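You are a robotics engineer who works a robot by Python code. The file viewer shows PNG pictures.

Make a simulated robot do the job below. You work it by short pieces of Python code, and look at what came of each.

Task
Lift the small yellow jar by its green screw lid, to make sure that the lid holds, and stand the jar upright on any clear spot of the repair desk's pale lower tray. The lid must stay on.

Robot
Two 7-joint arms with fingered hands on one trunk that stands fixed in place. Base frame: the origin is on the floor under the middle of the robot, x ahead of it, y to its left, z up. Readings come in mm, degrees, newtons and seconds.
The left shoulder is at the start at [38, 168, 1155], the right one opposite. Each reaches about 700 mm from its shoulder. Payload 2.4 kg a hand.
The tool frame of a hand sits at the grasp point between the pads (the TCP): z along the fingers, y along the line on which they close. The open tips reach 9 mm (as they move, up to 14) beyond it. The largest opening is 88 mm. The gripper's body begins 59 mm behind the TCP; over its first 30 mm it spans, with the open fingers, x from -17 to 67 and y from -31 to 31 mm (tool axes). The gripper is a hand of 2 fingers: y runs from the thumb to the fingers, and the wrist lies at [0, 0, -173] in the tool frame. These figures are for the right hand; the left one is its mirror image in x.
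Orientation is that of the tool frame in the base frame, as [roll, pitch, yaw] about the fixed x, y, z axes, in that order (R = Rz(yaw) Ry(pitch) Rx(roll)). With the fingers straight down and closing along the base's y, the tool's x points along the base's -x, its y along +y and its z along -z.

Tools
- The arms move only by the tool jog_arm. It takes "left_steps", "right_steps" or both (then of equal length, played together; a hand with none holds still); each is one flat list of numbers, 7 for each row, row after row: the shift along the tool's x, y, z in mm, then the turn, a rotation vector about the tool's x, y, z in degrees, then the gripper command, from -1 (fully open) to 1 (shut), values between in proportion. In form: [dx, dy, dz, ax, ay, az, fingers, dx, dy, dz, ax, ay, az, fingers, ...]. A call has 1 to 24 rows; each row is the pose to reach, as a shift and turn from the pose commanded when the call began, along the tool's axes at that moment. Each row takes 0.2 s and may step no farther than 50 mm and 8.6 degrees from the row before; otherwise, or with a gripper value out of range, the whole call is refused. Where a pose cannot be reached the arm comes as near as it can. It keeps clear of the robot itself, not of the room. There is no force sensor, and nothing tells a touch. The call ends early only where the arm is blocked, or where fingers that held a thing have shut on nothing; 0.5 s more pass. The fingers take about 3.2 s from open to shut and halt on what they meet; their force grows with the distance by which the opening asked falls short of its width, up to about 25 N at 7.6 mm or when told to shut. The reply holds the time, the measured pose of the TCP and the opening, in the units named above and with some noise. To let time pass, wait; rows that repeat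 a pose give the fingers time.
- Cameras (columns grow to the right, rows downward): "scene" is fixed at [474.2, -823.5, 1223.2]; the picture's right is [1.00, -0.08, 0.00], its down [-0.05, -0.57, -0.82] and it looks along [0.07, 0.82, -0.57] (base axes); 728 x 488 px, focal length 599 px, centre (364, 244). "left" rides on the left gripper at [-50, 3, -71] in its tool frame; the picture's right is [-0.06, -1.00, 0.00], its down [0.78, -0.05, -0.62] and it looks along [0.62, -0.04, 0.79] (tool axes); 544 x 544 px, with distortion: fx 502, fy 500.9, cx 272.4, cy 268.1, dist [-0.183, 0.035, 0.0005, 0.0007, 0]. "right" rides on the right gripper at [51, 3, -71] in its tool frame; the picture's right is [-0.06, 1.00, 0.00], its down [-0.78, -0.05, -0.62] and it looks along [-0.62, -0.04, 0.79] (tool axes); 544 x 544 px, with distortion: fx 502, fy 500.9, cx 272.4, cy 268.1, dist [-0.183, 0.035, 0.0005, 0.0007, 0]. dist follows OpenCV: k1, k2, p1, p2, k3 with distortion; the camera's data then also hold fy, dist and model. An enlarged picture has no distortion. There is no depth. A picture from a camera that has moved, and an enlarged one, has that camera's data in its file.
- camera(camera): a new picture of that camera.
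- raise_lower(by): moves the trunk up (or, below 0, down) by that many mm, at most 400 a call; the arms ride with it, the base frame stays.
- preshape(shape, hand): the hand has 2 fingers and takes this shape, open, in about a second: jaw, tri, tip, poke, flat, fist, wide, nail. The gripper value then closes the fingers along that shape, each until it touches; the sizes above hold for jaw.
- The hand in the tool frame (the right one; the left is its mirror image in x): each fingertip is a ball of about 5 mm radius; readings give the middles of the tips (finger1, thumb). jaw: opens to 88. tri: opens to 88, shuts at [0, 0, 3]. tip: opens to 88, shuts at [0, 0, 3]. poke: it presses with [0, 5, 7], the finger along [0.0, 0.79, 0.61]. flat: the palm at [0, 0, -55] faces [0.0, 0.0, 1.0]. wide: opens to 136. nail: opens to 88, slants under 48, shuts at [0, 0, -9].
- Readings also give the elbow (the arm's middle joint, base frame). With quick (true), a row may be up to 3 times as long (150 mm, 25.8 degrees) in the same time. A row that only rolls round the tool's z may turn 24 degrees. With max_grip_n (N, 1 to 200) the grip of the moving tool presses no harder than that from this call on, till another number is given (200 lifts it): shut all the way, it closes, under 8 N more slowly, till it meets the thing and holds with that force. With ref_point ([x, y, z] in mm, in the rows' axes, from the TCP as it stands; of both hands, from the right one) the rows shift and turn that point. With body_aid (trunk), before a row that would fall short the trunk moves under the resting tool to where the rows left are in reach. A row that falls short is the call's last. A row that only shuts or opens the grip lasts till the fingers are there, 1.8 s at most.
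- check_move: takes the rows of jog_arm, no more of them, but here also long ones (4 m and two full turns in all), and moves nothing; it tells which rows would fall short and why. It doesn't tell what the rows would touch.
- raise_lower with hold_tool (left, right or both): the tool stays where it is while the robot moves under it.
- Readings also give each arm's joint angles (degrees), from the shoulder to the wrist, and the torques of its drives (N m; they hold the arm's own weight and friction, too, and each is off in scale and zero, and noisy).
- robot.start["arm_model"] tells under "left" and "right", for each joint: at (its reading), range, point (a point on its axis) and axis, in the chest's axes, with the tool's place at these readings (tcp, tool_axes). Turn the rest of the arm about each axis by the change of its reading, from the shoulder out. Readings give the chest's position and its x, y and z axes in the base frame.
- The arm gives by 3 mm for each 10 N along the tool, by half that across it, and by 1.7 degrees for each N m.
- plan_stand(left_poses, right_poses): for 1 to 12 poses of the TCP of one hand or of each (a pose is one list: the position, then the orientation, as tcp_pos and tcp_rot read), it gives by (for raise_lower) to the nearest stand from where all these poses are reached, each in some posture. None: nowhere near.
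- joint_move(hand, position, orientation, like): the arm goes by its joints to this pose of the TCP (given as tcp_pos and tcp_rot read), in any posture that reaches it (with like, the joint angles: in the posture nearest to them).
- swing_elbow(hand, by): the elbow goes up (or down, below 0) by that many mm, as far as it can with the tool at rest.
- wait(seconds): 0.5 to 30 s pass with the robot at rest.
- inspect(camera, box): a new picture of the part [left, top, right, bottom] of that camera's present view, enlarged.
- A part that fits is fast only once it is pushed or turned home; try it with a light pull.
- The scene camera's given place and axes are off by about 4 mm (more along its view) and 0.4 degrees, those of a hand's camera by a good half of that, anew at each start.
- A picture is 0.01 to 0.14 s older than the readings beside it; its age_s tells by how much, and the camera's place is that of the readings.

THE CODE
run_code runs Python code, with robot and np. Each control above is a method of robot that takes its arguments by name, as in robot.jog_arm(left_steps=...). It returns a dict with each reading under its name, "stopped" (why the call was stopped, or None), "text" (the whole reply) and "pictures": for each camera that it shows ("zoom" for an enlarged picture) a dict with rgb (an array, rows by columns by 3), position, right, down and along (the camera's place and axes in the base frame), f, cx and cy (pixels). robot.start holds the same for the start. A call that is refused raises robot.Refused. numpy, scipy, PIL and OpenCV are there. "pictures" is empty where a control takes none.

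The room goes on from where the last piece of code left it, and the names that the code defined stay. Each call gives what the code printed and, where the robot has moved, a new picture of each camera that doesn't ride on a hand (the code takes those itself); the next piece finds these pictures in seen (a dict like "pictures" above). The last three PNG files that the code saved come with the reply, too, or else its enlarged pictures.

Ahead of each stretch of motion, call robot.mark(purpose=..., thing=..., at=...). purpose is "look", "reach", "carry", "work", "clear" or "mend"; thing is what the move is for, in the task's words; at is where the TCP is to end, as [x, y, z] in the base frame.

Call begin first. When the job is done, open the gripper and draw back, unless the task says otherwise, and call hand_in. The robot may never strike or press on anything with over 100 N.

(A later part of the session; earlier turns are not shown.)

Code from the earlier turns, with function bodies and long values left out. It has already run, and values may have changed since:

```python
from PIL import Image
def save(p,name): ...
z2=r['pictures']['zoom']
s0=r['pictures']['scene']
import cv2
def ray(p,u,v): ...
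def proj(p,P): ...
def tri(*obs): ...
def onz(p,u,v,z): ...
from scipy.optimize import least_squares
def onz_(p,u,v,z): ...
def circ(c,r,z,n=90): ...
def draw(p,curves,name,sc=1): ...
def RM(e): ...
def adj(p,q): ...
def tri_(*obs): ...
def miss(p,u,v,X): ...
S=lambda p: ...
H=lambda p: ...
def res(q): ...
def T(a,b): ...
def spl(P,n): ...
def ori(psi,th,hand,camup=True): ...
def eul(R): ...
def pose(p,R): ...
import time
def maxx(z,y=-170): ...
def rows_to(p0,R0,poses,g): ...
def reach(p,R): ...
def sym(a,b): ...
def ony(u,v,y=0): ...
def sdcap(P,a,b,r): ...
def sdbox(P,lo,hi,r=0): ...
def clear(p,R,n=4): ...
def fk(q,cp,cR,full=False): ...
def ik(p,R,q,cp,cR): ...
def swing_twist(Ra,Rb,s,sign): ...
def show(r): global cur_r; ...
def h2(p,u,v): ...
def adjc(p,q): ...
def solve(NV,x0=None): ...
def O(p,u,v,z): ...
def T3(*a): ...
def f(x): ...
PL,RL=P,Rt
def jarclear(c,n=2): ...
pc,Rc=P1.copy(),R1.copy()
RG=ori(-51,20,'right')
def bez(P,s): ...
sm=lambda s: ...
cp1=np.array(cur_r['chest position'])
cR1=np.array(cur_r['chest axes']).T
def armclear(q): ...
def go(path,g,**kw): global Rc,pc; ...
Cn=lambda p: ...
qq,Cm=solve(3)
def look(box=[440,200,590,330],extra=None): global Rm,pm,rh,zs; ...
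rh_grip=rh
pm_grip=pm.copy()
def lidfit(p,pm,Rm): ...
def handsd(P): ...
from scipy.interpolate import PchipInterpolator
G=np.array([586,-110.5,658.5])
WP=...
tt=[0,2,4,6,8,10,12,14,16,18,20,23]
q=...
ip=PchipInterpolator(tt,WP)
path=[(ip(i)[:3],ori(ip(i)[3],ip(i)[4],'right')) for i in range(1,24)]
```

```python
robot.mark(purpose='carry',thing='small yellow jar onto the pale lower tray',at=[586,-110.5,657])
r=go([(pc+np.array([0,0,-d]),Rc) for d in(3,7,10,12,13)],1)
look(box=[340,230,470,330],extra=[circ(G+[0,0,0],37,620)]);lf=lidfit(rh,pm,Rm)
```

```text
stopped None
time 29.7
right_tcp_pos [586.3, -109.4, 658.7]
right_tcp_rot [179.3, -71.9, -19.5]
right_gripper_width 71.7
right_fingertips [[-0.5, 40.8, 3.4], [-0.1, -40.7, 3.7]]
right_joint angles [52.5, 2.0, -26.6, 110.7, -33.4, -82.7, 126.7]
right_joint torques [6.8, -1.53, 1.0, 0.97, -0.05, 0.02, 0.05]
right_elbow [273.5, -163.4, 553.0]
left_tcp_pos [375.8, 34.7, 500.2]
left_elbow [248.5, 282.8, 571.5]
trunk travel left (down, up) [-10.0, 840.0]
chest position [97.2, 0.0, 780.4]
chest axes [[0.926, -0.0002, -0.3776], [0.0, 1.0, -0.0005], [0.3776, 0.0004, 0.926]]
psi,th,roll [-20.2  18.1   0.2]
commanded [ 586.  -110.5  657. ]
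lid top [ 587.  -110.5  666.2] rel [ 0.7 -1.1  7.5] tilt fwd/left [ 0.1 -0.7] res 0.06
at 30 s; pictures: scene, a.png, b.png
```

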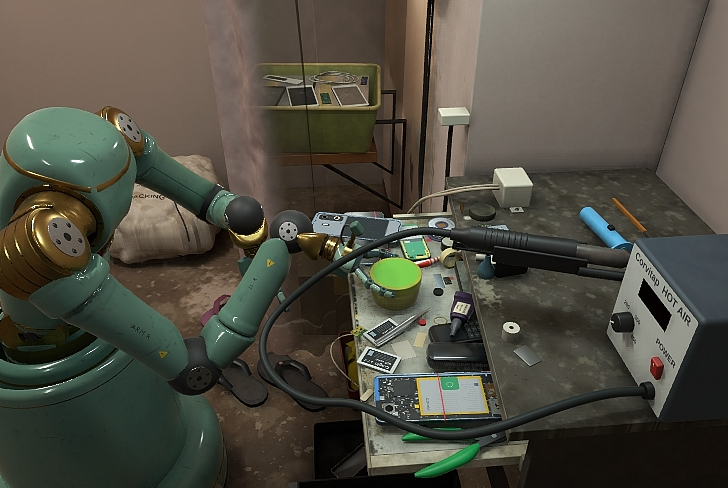

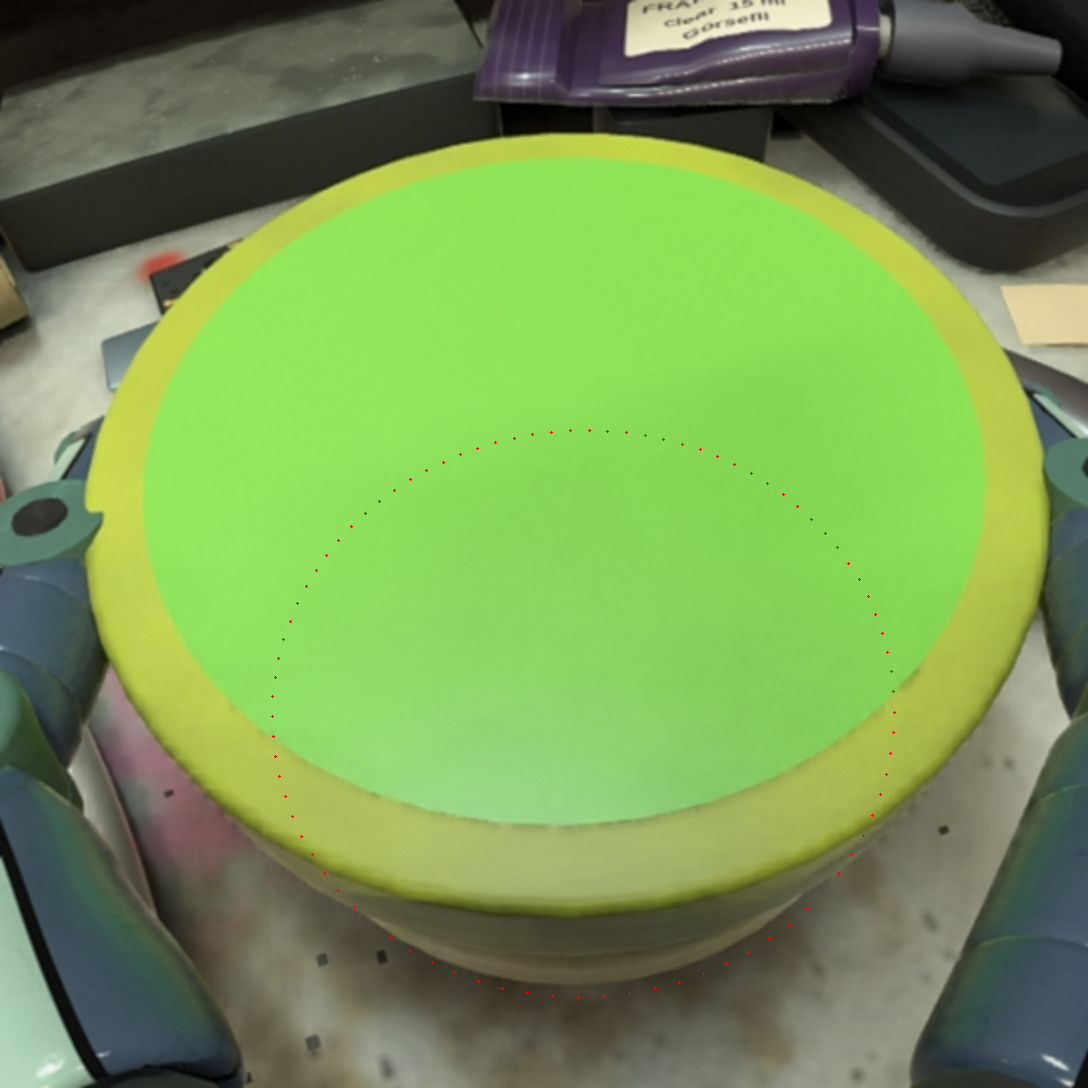

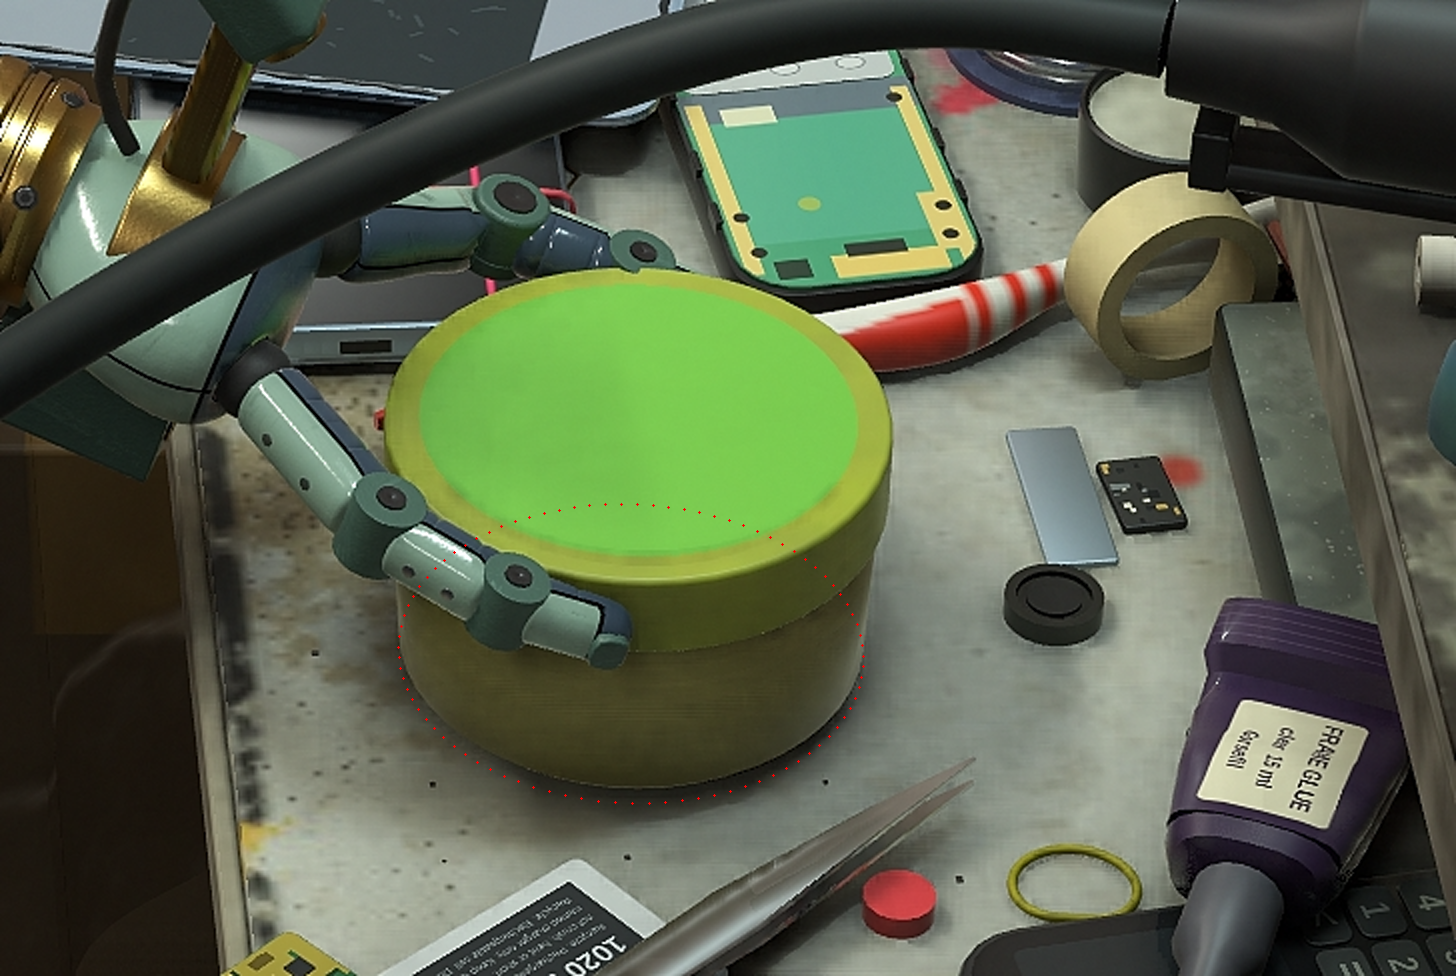

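```python
END=np.array([540,-88,735.]);p0=pc.copy()
path=[(bez([p0,p0-Rc[:,2]*28+[0,0,14],END],.5*sm(i/8)+.5*i/8),Rc) for i in range(1,9)]
print([clear(p,R,1)[0] for p,R in path])
tx=robot.check_move(right_steps=rows_to(pc,Rc,path,-1))['text'];print(tx);assert 'every row' in tx
robot.mark(purpose='clear',thing='small yellow jar',at=[float(v) for v in END])
r=go([(pc,Rc)]+path,-1)
look(box=[340,230,470,330])
s4=robot.camera(camera='scene')['pictures']['scene']
im=np.hstack([s0['rgb'][0:400,170:420],s4['rgb'][0:400,170:420]]).astype(float)
Image.fromarray((255*(im/255)**.65).astype(np.uint8)).resize((1250,1000),Image.LANCZOS).save('c.png')
```

```text
[(26.0, 'tray', 'box'), (25.4, 'tray', 'box'), (27.7, 'tray', 'box'), (33.5, 'tray', 'box'), (40.8, 'tray', 'box'), (42.2, 'hose', 'f+1'), (39.0, 'hose', 'f+1'), (38.2, 'hose', 'f+1')]
every row is in reach
right fingertips at the last pose, as now bent (base frame): [[530.0, -128.0, 734.0], [558.0, -51.0, 734.0]]
stopped None
time 32.5
right_tcp_pos [539.3, -86.8, 735.6]
right_tcp_rot [179.4, -71.9, -19.6]
right_gripper_width 88.2
right_fingertips [[0.2, 48.5, 4.2], [0.5, -50.3, 2.7]]
right_joint angles [60.1, -4.6, -29.2, 121.7, -37.0, -100.6, 115.9]
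right_joint torques [8.27, -2.1, 0.93, 1.09, -0.12, 0.07, 0.0]
right_elbow [295.5, -136.0, 577.3]
left_tcp_pos [375.8, 34.8, 500.1]
left_elbow [250.6, 283.9, 573.4]
trunk travel left (down, up) [-10.0, 840.0]
chest position [97.2, 0.1, 780.6]
chest axes [[0.926, -0.0003, -0.3774], [0.0, 1.0, -0.0006], [0.3774, 0.0006, 0.926]]
psi,th,roll [-20.2  18.1   0.2]
commanded [540. -88. 735.]
at 33 s; pictures: scene, a.png, b.png, c.png
```

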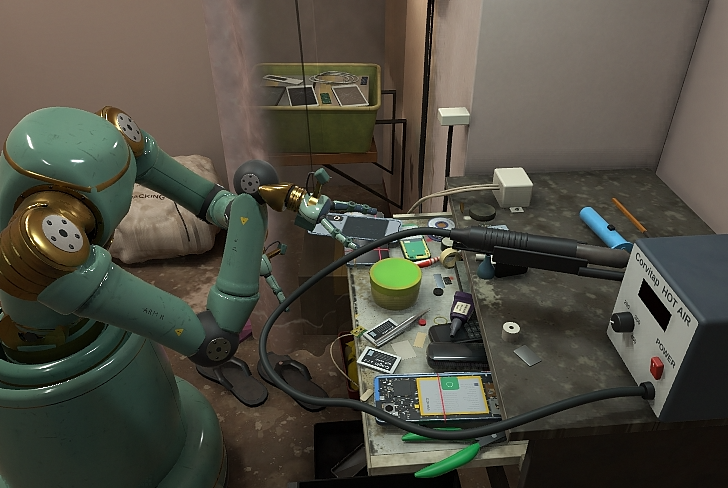

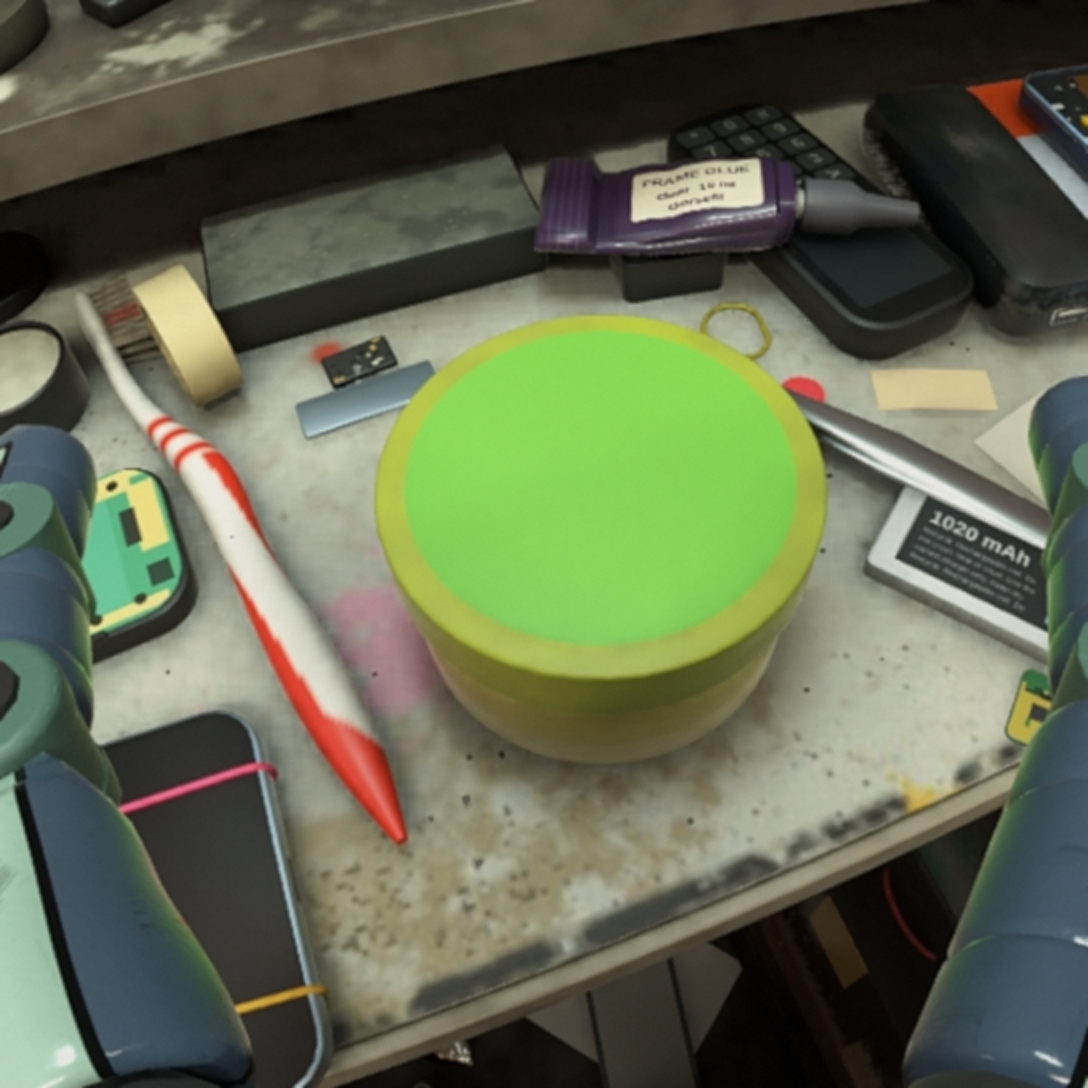

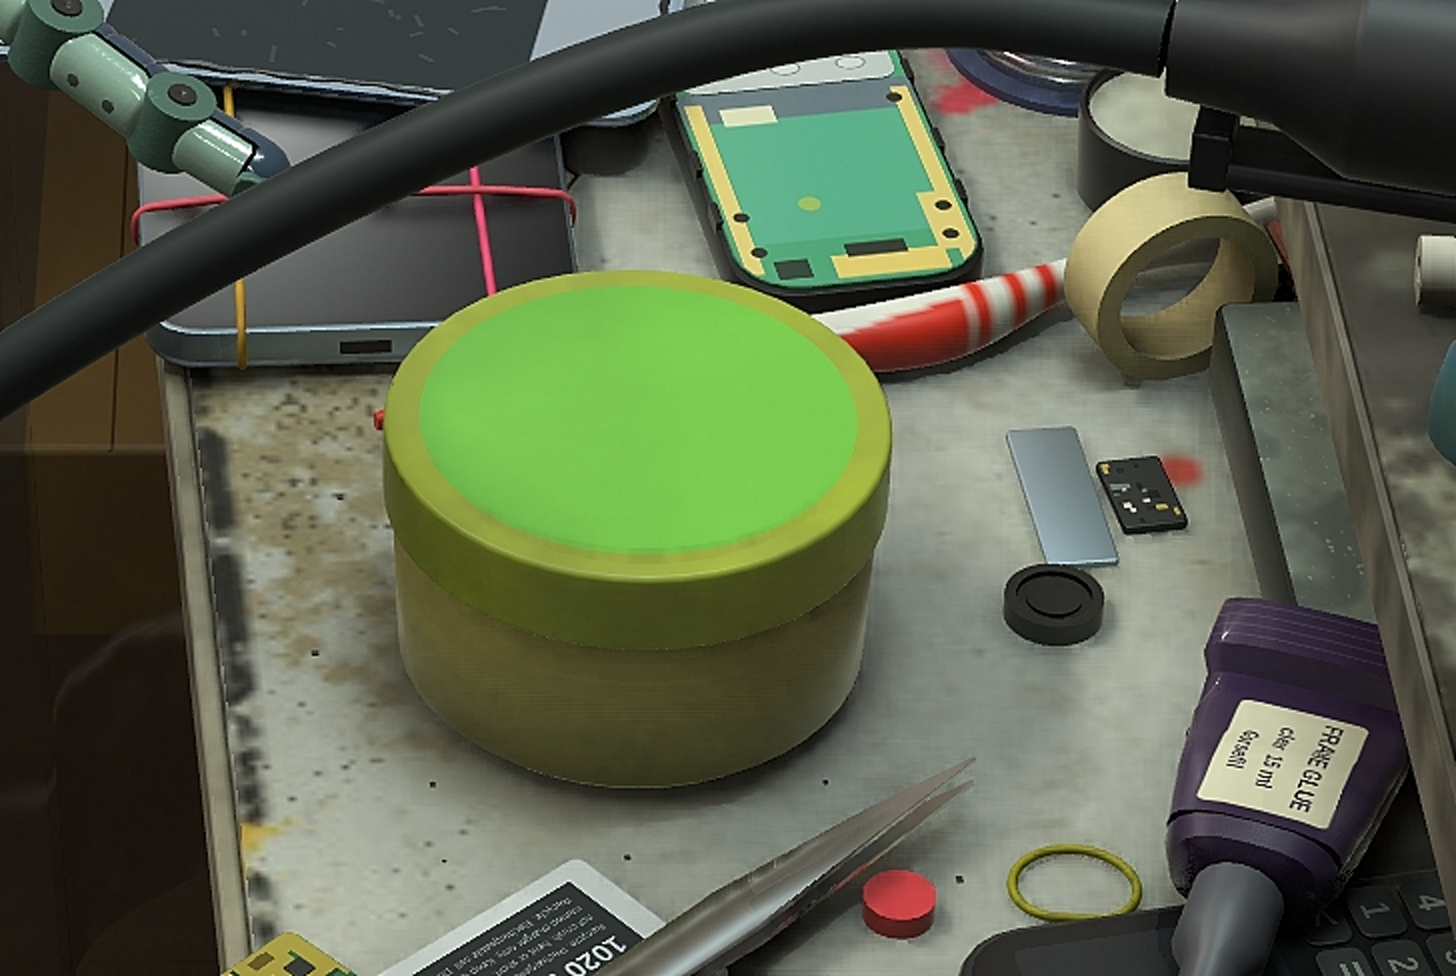

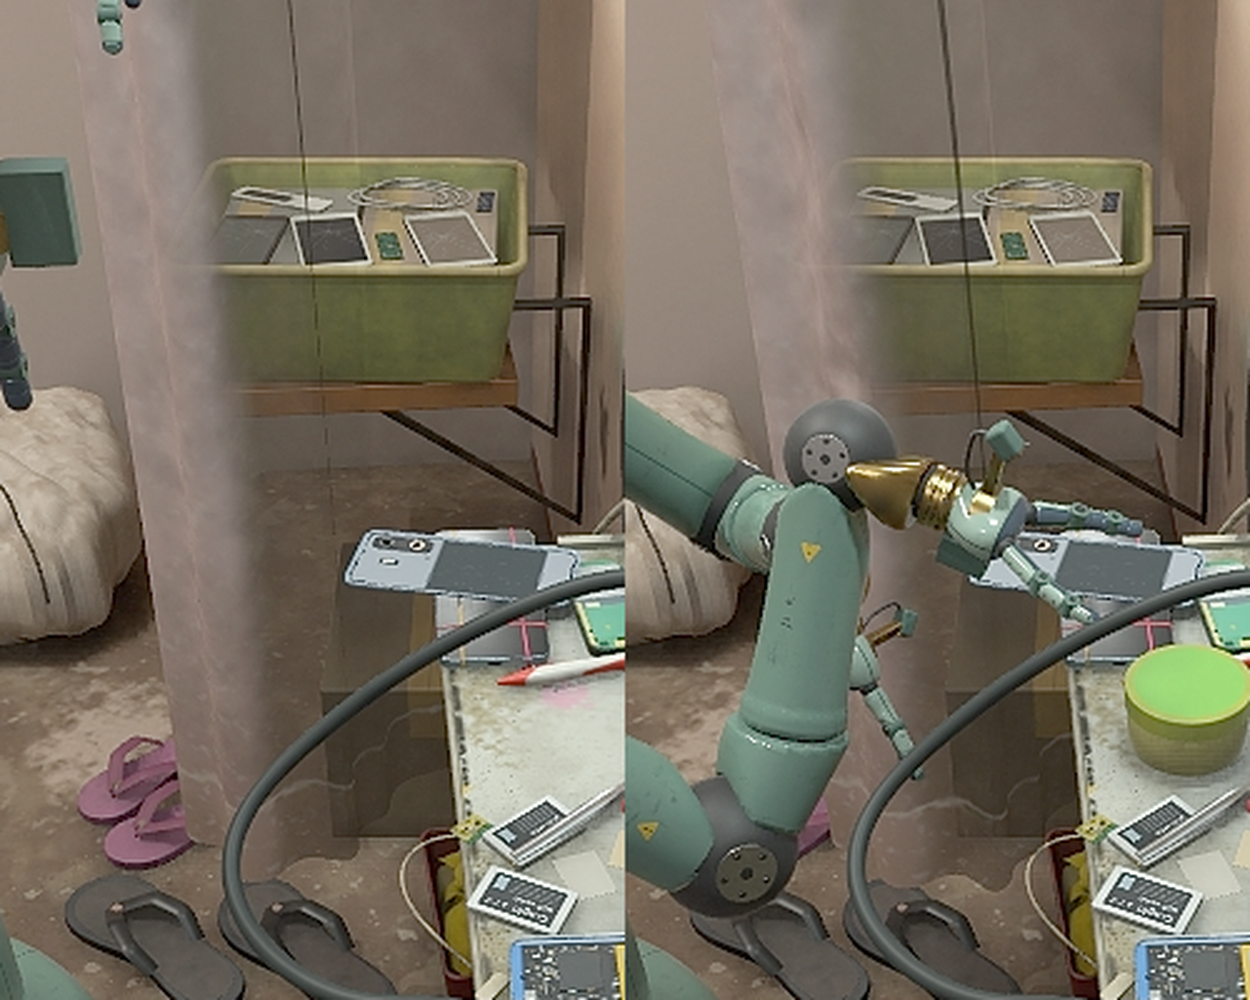

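```python
def br(a,g=.6): return (255*(a/255.)**g).astype(np.uint8)
z=robot.inspect(camera='scene',box=[180,130,360,260])['pictures']['zoom'];Image.fromarray(br(z['rgb'])).save('a.png')
Image.fromarray(br(np.vstack([s0['rgb'][280:375,215:370],s4['rgb'][280:375,215:370]]),.5)).resize((930,1140),Image.LANCZOS).save('b.png')
d=cv2.absdiff(cv2.GaussianBlur(s0['rgb'],(3,3),0),cv2.GaussianBlur(s4['rgb'],(3,3),0));Image.fromarray(np.clip(d.astype(int)*6,0,255).astype(np.uint8)).resize((1456,976)).save('c.png')
print(cur_r['left_joint angles'],cur_r['left_joint torques'],cur_r['left_tcp_rot'])
```

```text
[52.0, 29.8, -51.5, 130.1, -137.4, 102.2, 20.9] [5.84, 1.53, 1.66, 2.16, -0.15, -0.12, -0.04] [-163.7, -1.1, -138.7]
at 33 s; pictures: a.png, b.png, c.png
```

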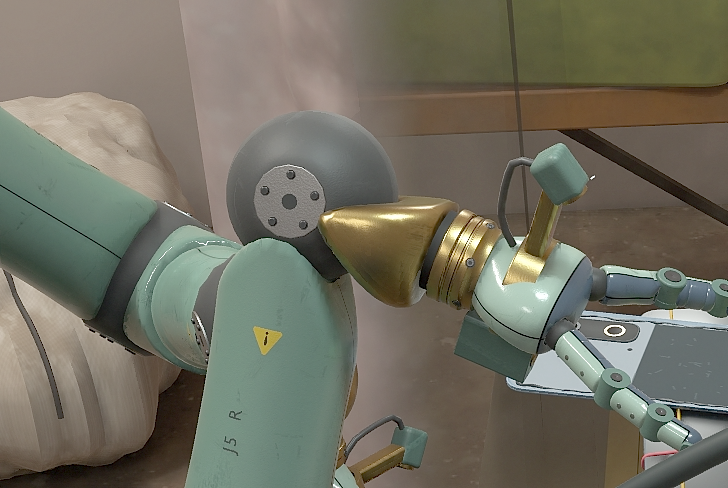

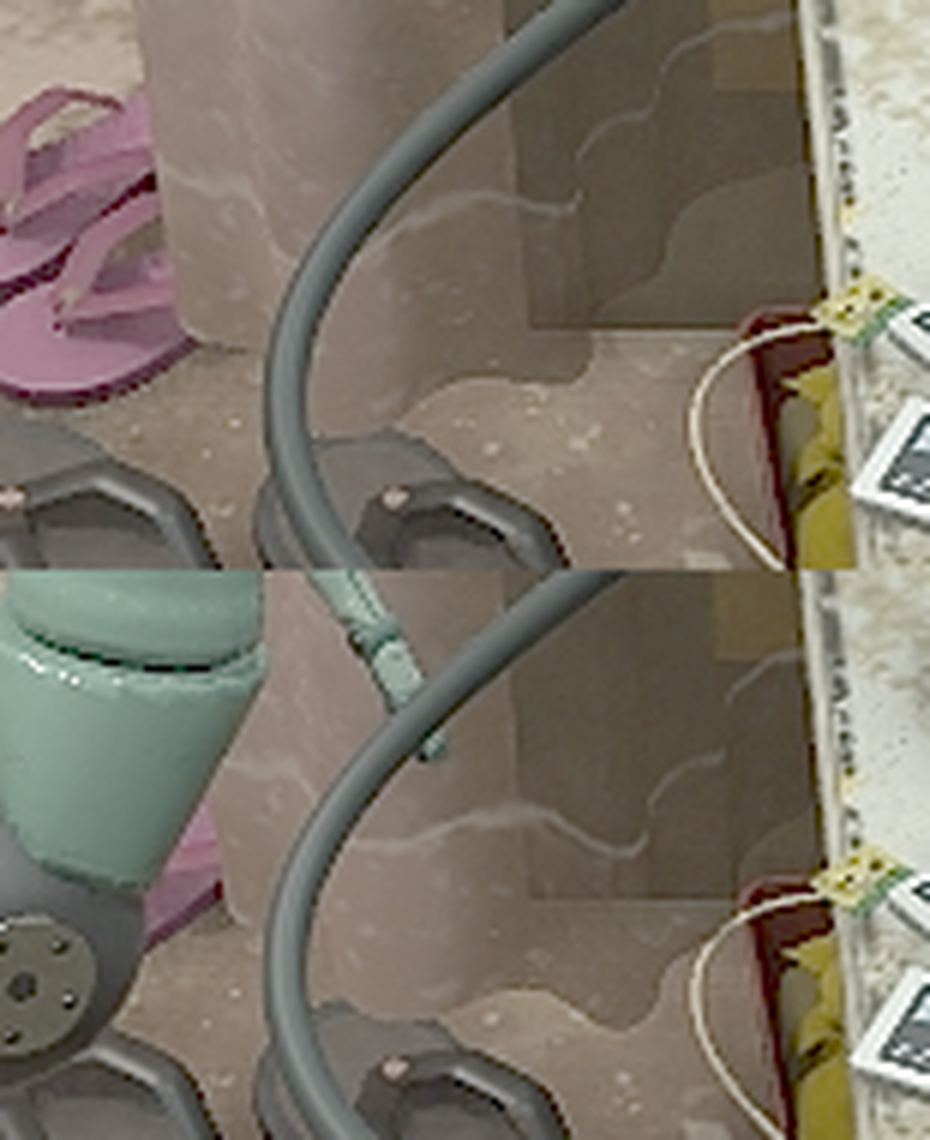

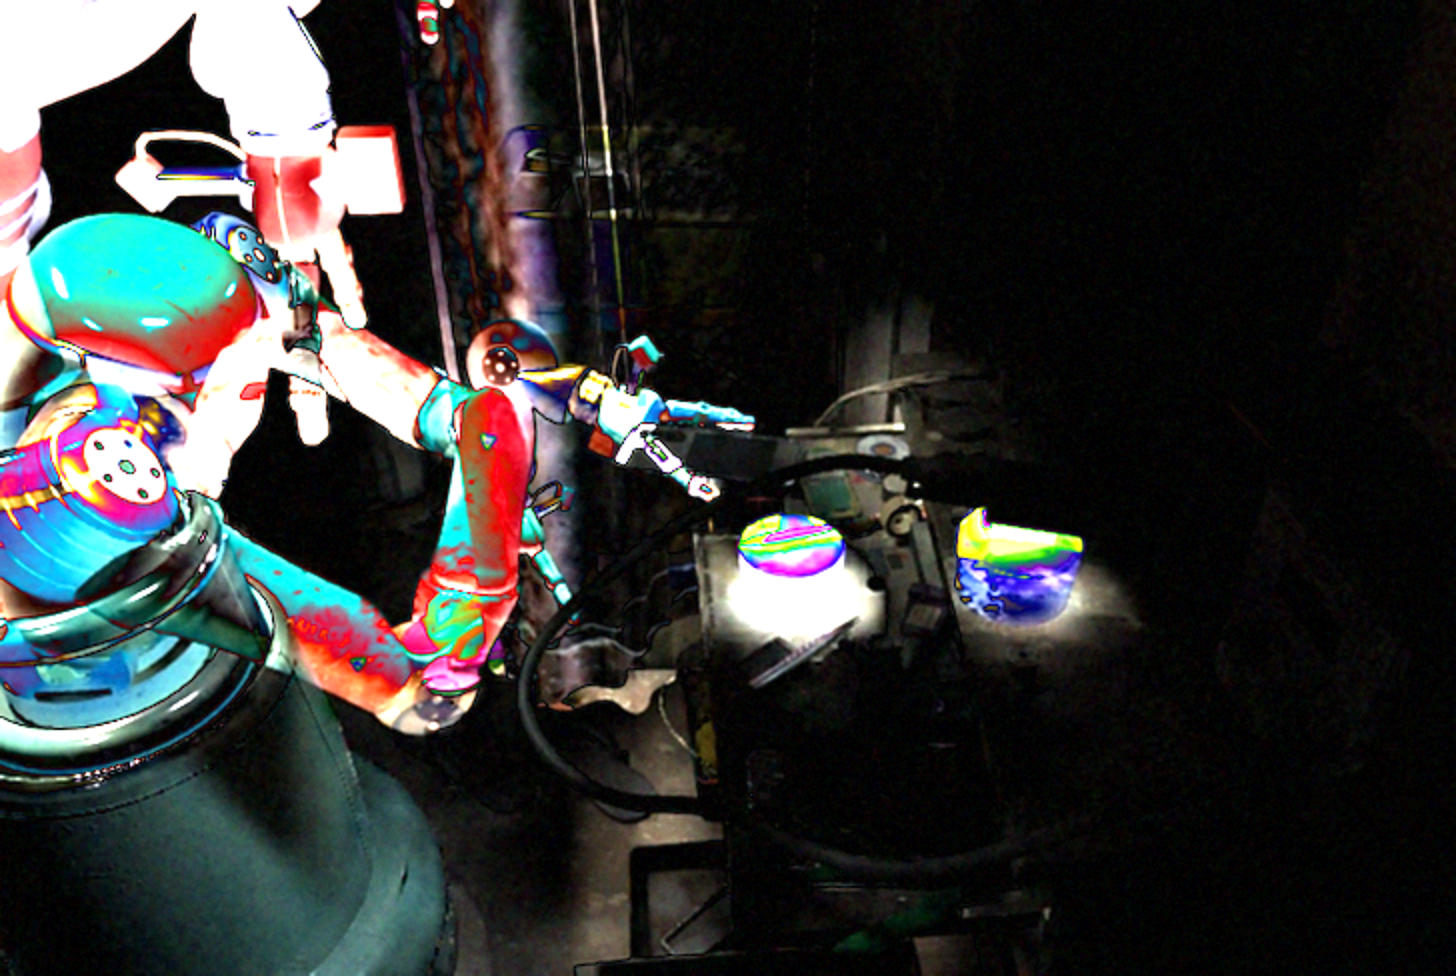

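```python
robot.mark(purpose='mend',thing='curtain pushed aside by the left elbow',at=[float(v) for v in PL])
r=robot.swing_elbow(hand='left',by=-45);show(r);print(r['left_joint angles'])
time.sleep(2)
s5=robot.camera(camera='scene')['pictures']['scene']
Image.fromarray(br(np.vstack([s0['rgb'][280:375,215:370],s5['rgb'][280:375,215:370]]),.5)).resize((930,1140),Image.LANCZOS).save('b.png')
d=cv2.absdiff(cv2.GaussianBlur(s0['rgb'],(3,3),0),cv2.GaussianBlur(s5['rgb'],(3,3),0));Image.fromarray(np.clip(d.astype(int)*6,0,255).astype(np.uint8)).resize((1456,976)).save('c.png')
```

```text
stopped None
time 33.4
right_tcp_pos [539.4, -87.3, 735.2]
right_tcp_rot [179.4, -71.9, -19.6]
right_gripper_width 88.2
right_fingertips [[0.2, 48.5, 4.2], [0.5, -50.3, 2.7]]
right_joint angles [60.0, -4.6, -29.2, 121.6, -37.0, -100.5, 116.0]
right_joint torques [8.56, -1.96, 1.04, 0.91, -0.05, 0.07, -0.02]
right_elbow [295.5, -136.0, 577.3]
left_tcp_pos [375.7, 33.6, 501.4]
left_elbow [205.6, 226.7, 526.6]
trunk travel left (down, up) [-10.0, 840.0]
chest position [97.0, -0.2, 780.7]
chest axes [[0.9261, -0.0001, -0.3772], [0.0, 1.0, -0.0003], [0.3772, 0.0002, 0.9261]]
psi,th,roll [-20.2  18.1   0.2]
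[37.8, 15.9, -35.3, 129.9, -150.8, 114.1, 3.7]
at 33 s; pictures: scene, b.png, c.png
```

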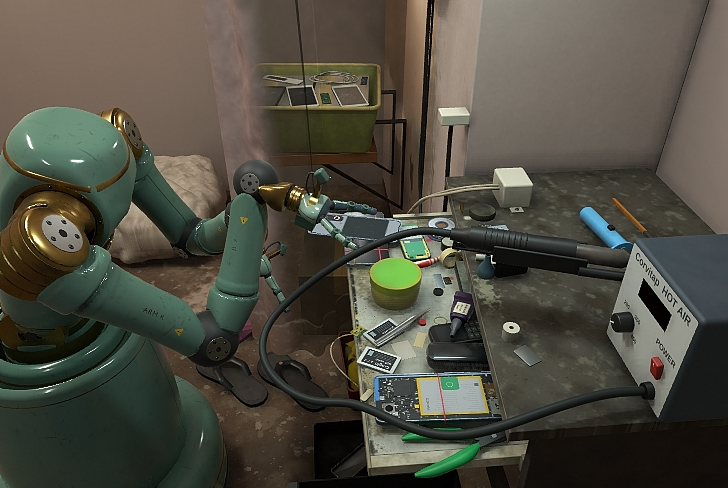

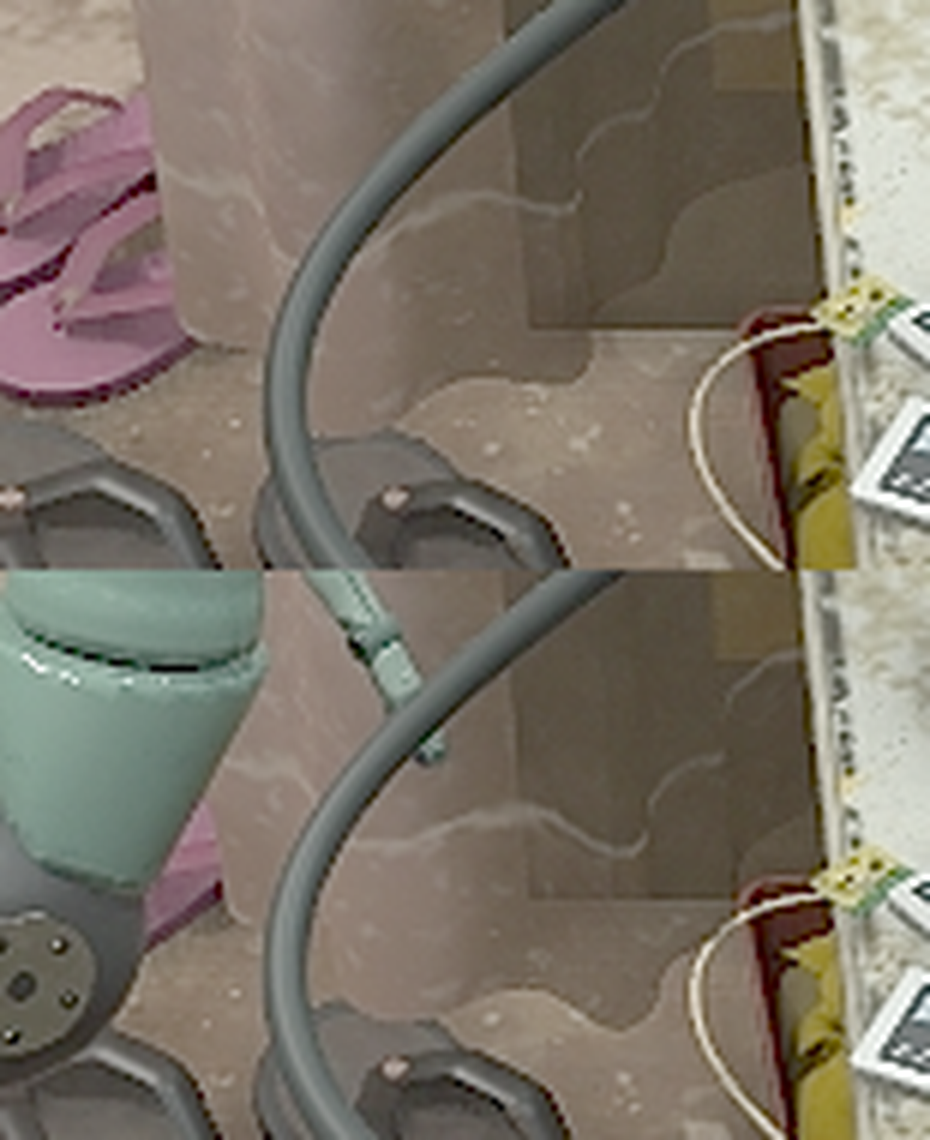

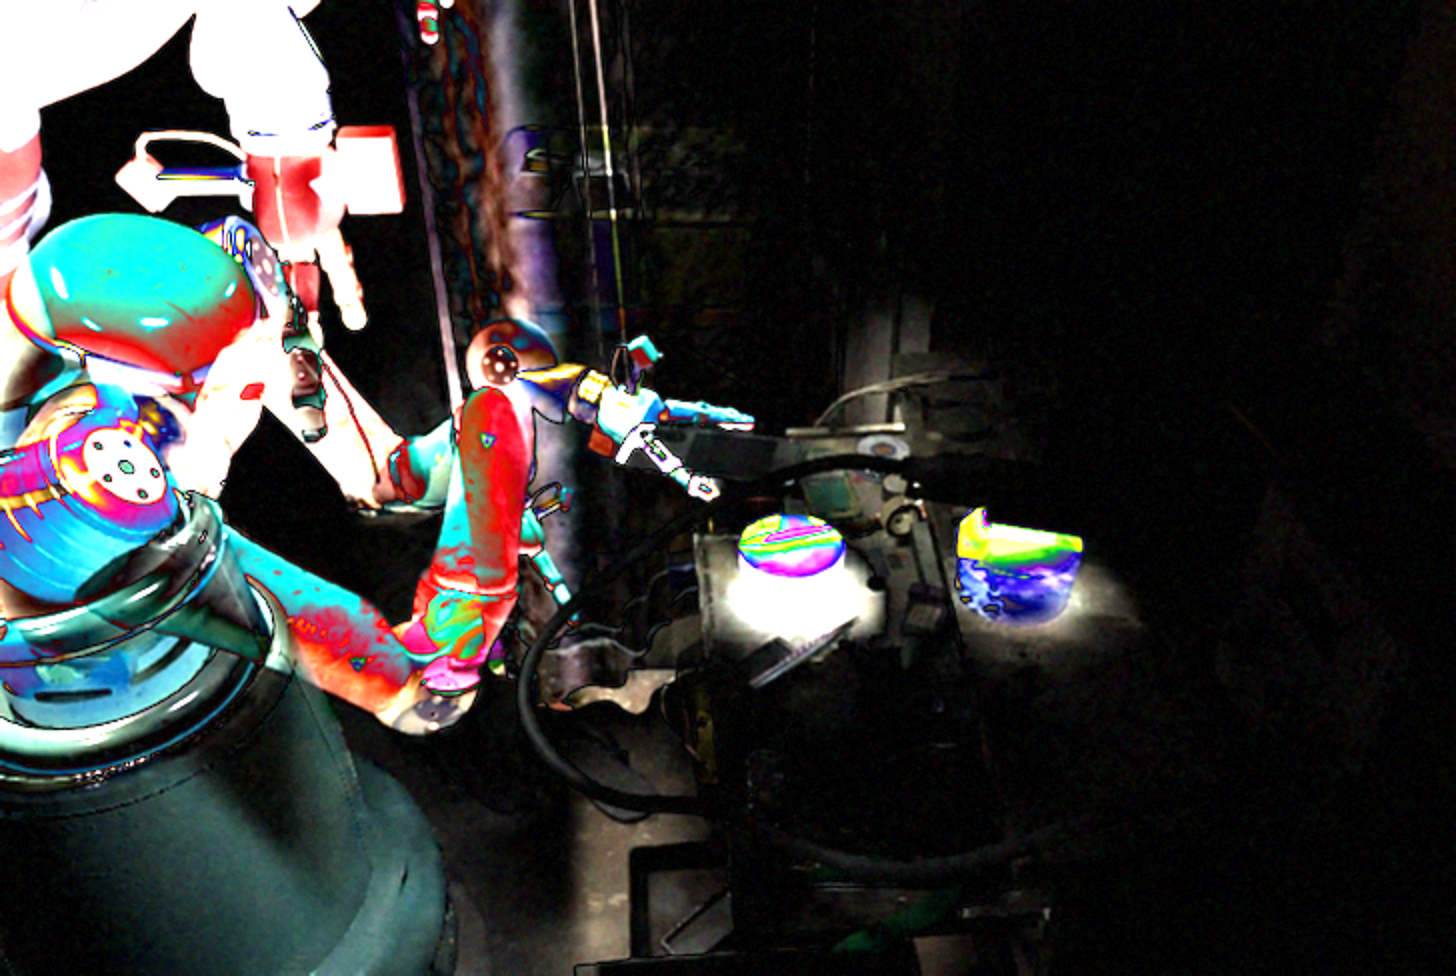

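```python
f6=lambda u,v:(215+u/6,280+v/6)
for zz in(50,150):
    print(zz,[(onz(Cm(s0),*f6(*a),zz)[:2],(onz(Cm(s0),*f6(b[0],b[1]-570),zz)-onz(Cm(s0),*f6(*a),zz))[:2].round()) for a,b in[((178,325),(230,915)),((585,375),(650,1015))]])
for zz in(150,250):
    print(zz,[(onz(Cm(s0),*f6(*a),zz)[:2],(onz(Cm(s0),*f6(b[0],b[1]-570),zz)-onz(Cm(s0),*f6(*a),zz))[:2].round()) for a,b in[((170,175),(225,763)),((572,208),(636,850)),((650,112),(720,758))]])
print('edge at mid height, mm',3*1130/599,'fold',9*1130/599)
z=robot.inspect(camera='scene',box=[290,190,560,488])['pictures']['zoom'];save(z,'a.png')
```

```text
50 [(array([246.4, 439.8]), array([ 25., -16.])), (array([436., 389.]), array([ 28., -48.]))]
150 [(array([266.2, 332. ]), array([ 23., -14.])), (array([439.5, 285.6]), array([ 26., -43.]))]
150 [(array([255.3, 430.7]), array([ 26., -15.])), (array([435.6, 391.6]), array([ 27., -50.])), (array([472.3, 454.6]), array([ 30., -56.]))]
250 [(array([276. , 313.7]), array([ 23., -13.])), (array([439.5, 278.3]), array([ 25., -45.])), (array([472.8, 335.4]), array([ 27., -50.]))]
edge at mid height, mm 5.659432387312187 fold 16.97829716193656
at 33 s; pictures: a.png
```

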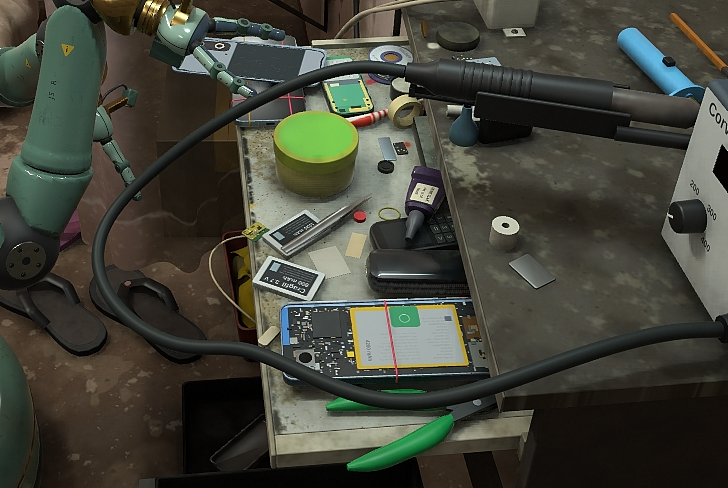

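```python
zE=z
def enh(a,lo,hi): return np.clip((a.astype(float)-lo)/(hi-lo)*255,0,255).astype(np.uint8)
Image.fromarray(enh(np.hstack([s0['rgb'][0:230,190:450],s5['rgb'][0:230,190:450]]),25,125)).resize((1560,690),Image.LANCZOS).save('a.png')
Image.fromarray(enh(np.hstack([z2['rgb'][60:330,30:270],zE['rgb'][60:330,30:270]]),10,95)).resize((1440,810),Image.LANCZOS).save('b.png')
l2=robot.camera(camera='left')['pictures']['left'];Image.fromarray(br(l2['rgb'])).save('c.png')
```

```text
at 33 s; pictures: a.png, b.png, c.png
```

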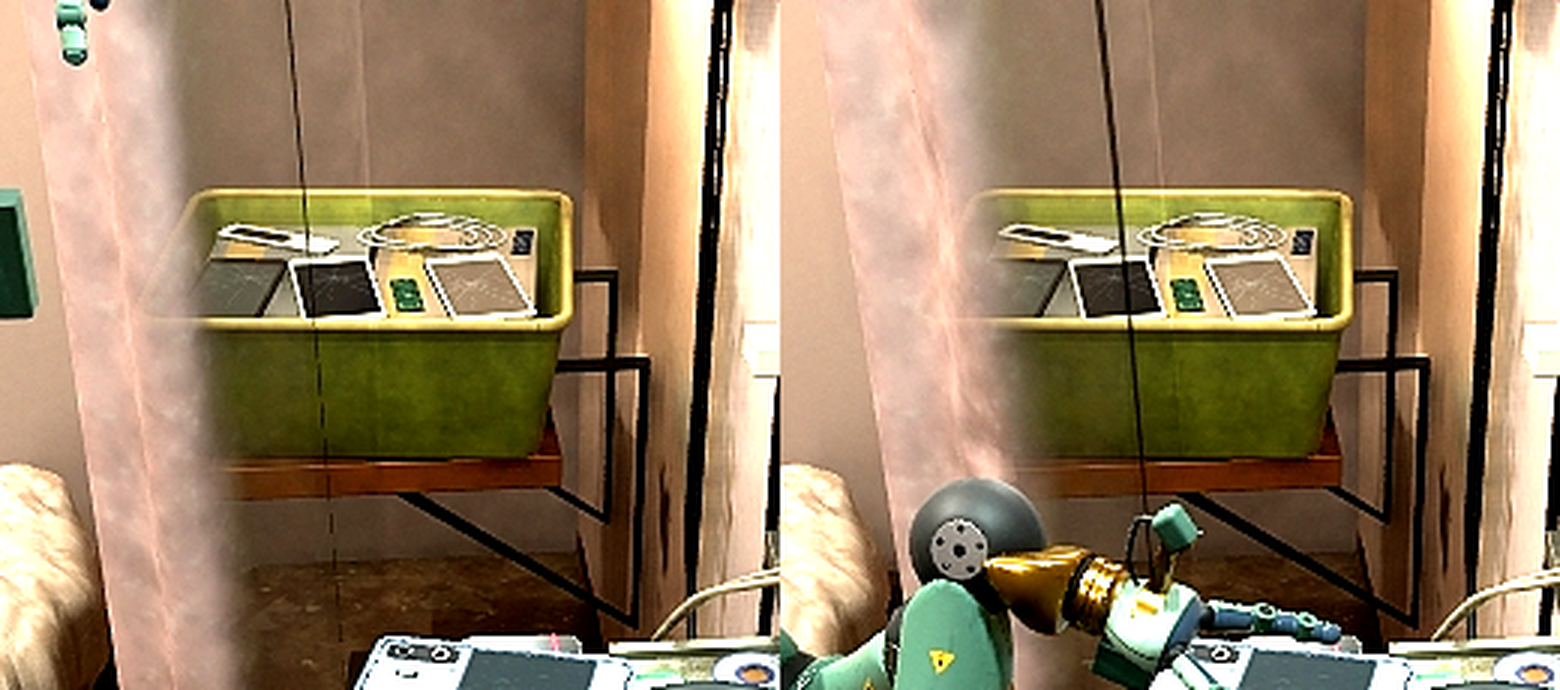

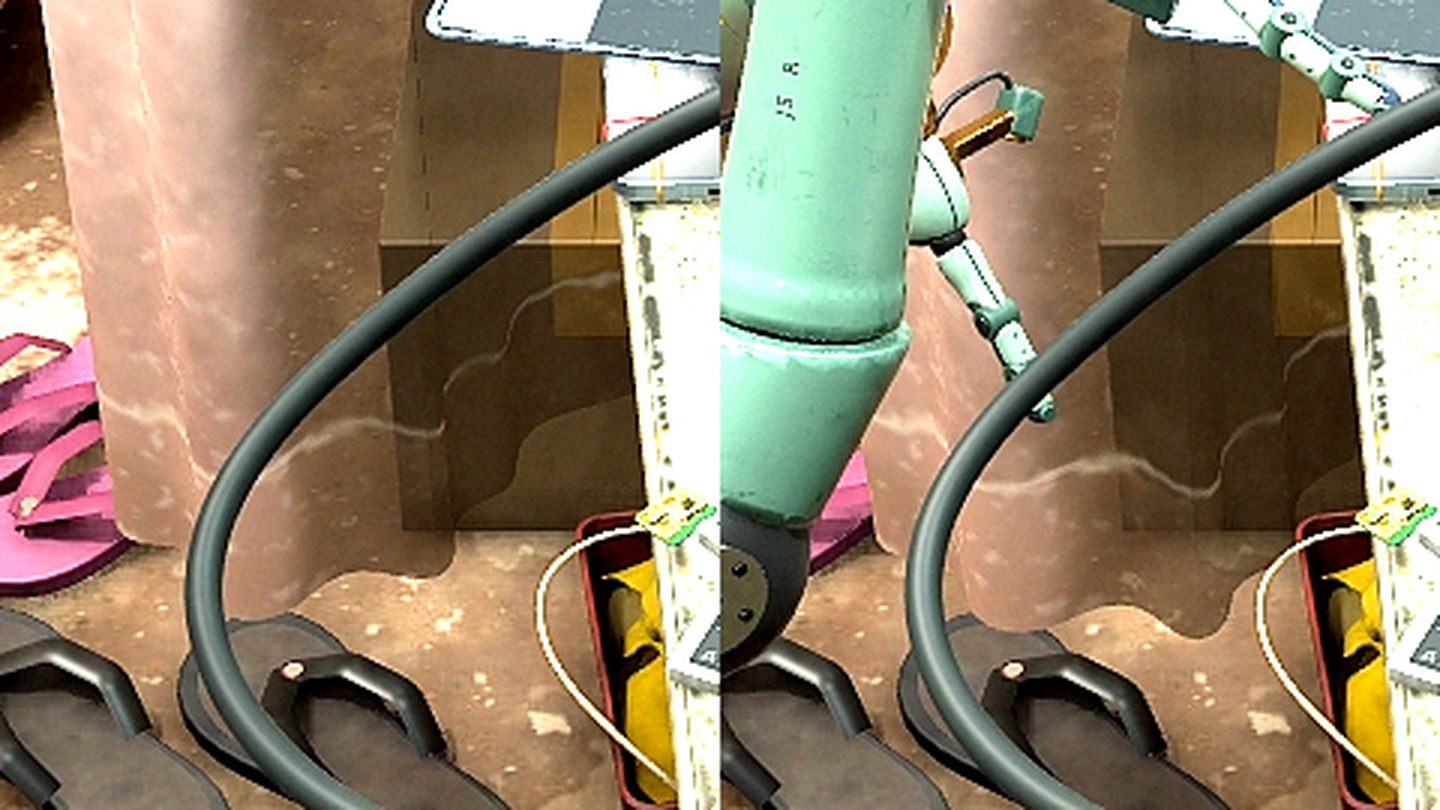

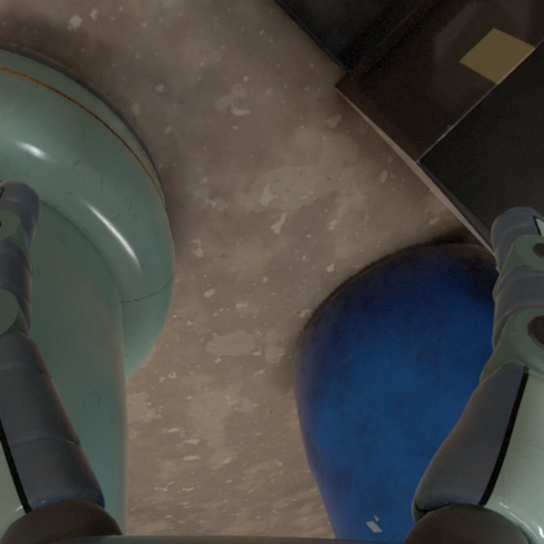

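```python
WP=np.array([[*pc,-20,18],[550,-25,775,10,22],[535,85,775,48,27],[500,205,740,82,30]])
ip=PchipInterpolator([0,1,2,3],WP);N=18;path=[];q=np.array(cur_r['right_joint angles'])
for i in range(1,N+1):
    w=ip(3*(.4*sm(i/N)+.6*i/N));p=w[:3];R=ori(w[3],w[4],'right');path.append((p,R));q,e=ik(p,R,q,cp1,cR1);pts=fk(q,cp1,cR1,1)[2]
    print(w.round(),clear(p,R,1),q.round(),round(e,1),armclear(q),pts[5].round(),'left wrist',sdcap(np.array([[345,72,667.]]),pts[3],pts[5],81).round())
print(robot.check_move(right_steps=rows_to(pc,Rc,path+[(np.array([480,320,740.]),ori(85,30,'right'))],-1))['text'])
```

```text
[542. -83. 742. -17.  18.] [(41.4, 'hose', 'f+1')] [ 61.  -5. -28. 121. -33. -99. 115.] 0.0 ((75.0, 'hose'), array([ 300., -132.,  581.])) [385. -35. 796.] left wrist [70.]
[545. -77. 749. -13.  19.] [(46.4, 'hose', 'f+1')] [ 62.  -5. -26. 121. -29. -99. 112.] 0.0 ((72.0, 'hose'), array([ 305., -130.,  586.])) [385. -39. 805.] left wrist [75.]
[547. -68. 757.  -9.  19.] [(53.3, 'hose', 'f+1')] [  64.   -6.  -25.  122.  -25. -100.  110.] 0.0 ((70.0, 'hose'), array([ 310., -128.,  591.])) [386. -42. 815.] left wrist [79.]
[548. -58. 765.  -4.  20.] [(62.7, 'hose', 'f+1')] [  65.   -7.  -24.  121.  -20. -100.  108.] 0.0 ((68.0, 'hose'), array([ 314., -125.,  597.])) [386. -46. 824.] left wrist [82.]
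[549. -46. 771.   1.  21.] [(74.4, 'hose', 'f+1')] [  67.   -7.  -22.  121.  -15. -100.  105.] 0.0 ((67.0, 'hose'), array([ 318., -122.,  602.])) [388. -49. 832.] left wrist [85.]
[550. -32. 775.   7.  22.] [(88.1, 'hose', 'f+1')] [ 68.  -8. -21. 120.  -9. -99. 102.] 0.0 ((66.0, 'hose'), array([ 321., -119.,  606.])) [390. -52. 838.] left wrist [86.]
[550. -16. 775.  14.  22.] [(101.5, 'hose', 'f+1')] [ 68.  -9. -20. 119.  -3. -99. 100.] 0.0 ((66.0, 'hose'), array([ 322., -116.,  609.])) [394. -54. 841.] left wrist [86.]
[548.   3. 775.  21.  23.] [(115.2, 'tray', 'box')] [ 69. -10. -19. 118.   4. -98.  97.] 0.0 ((67.0, 'hose'), array([ 323., -111.,  612.])) [400. -53. 844.] left wrist [84.]
[545.  26. 775.  29.  25.] [(116.8, 'tray', 'box')] [ 70. -11. -18. 115.  10. -98.  93.] 0.0 ((69.0, 'hose'), array([ 325., -106.,  616.])) [407. -50. 847.] left wrist [80.]
[541.  49. 775.  37.  26.] [(117.3, 'tray', 'f+1')] [ 71. -13. -17. 112.  16. -97.  90.] 0.0 ((72.0, 'hose'), array([327., -99., 622.])) [416. -44. 850.] left wrist [75.]
[537.  73. 775.  44.  27.] [(117.3, 'tray', 'f+1')] [ 72. -14. -17. 108.  22. -96.  86.] 0.0 ((71.0, 'tray'), array([329., -92., 628.])) [426. -35. 852.] left wrist [69.]
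[533.  95. 775.  51.  27.] [(116.8, 'tray', 'f+1')] [ 74. -16. -17. 104.  27. -96.  83.] 0.0 ((66.0, 'tray'), array([331., -85., 635.])) [437. -25. 854.] left wrist [63.]
[528. 117. 771.  58.  28.] [(115.9, 'tray', 'f+1')] [ 74. -17. -17. 100.  31. -95.  79.] 0.0 ((63.0, 'tray'), array([331., -78., 639.])) [446. -12. 853.] left wrist [56.]
[522. 138. 766.  64.  29.] [(113.5, 'tray', 'box')] [ 75. -19. -18.  96.  35. -93.  75.] 0.0 ((60.0, 'tray'), array([331., -72., 643.])) [455.   1. 849.] left wrist [48.]
[516. 157. 759.  69.  29.] [(107.6, 'tray', 'box')] [ 76. -20. -18.  92.  38. -92.  71.] 0.0 ((57.0, 'tray'), array([330., -65., 646.])) [463.  16. 843.] left wrist [41.]
[510. 175. 752.  74.  29.] [(102.6, 'tray', 'box')] [ 76. -22. -19.  88.  41. -91.  68.] 0.0 ((56.0, 'tray'), array([328., -59., 650.])) [469.  30. 838.] left wrist [33.]
[505. 191. 746.  78.  30.] [(100.4, 'tray', 'box')] [ 76. -23. -20.  84.  43. -90.  64.] 0.0 ((55.0, 'tray'), array([327., -53., 653.])) [475.  44. 832.] left wrist [26.]
[500. 205. 740.  82.  30.] [(100.9, 'tray', 'box')] [ 78. -23. -22.  81.  46. -88.  62.] 0.0 ((54.0, 'tray'), array([329., -52., 657.])) [479.  57. 827.] left wrist [23.]
every row is in reach
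right fingertips at the last pose, as now bent (base frame): [[529.0, 319.0, 738.0], [430.0, 327.0, 739.0]]
at 33 s; pictures: scene
```

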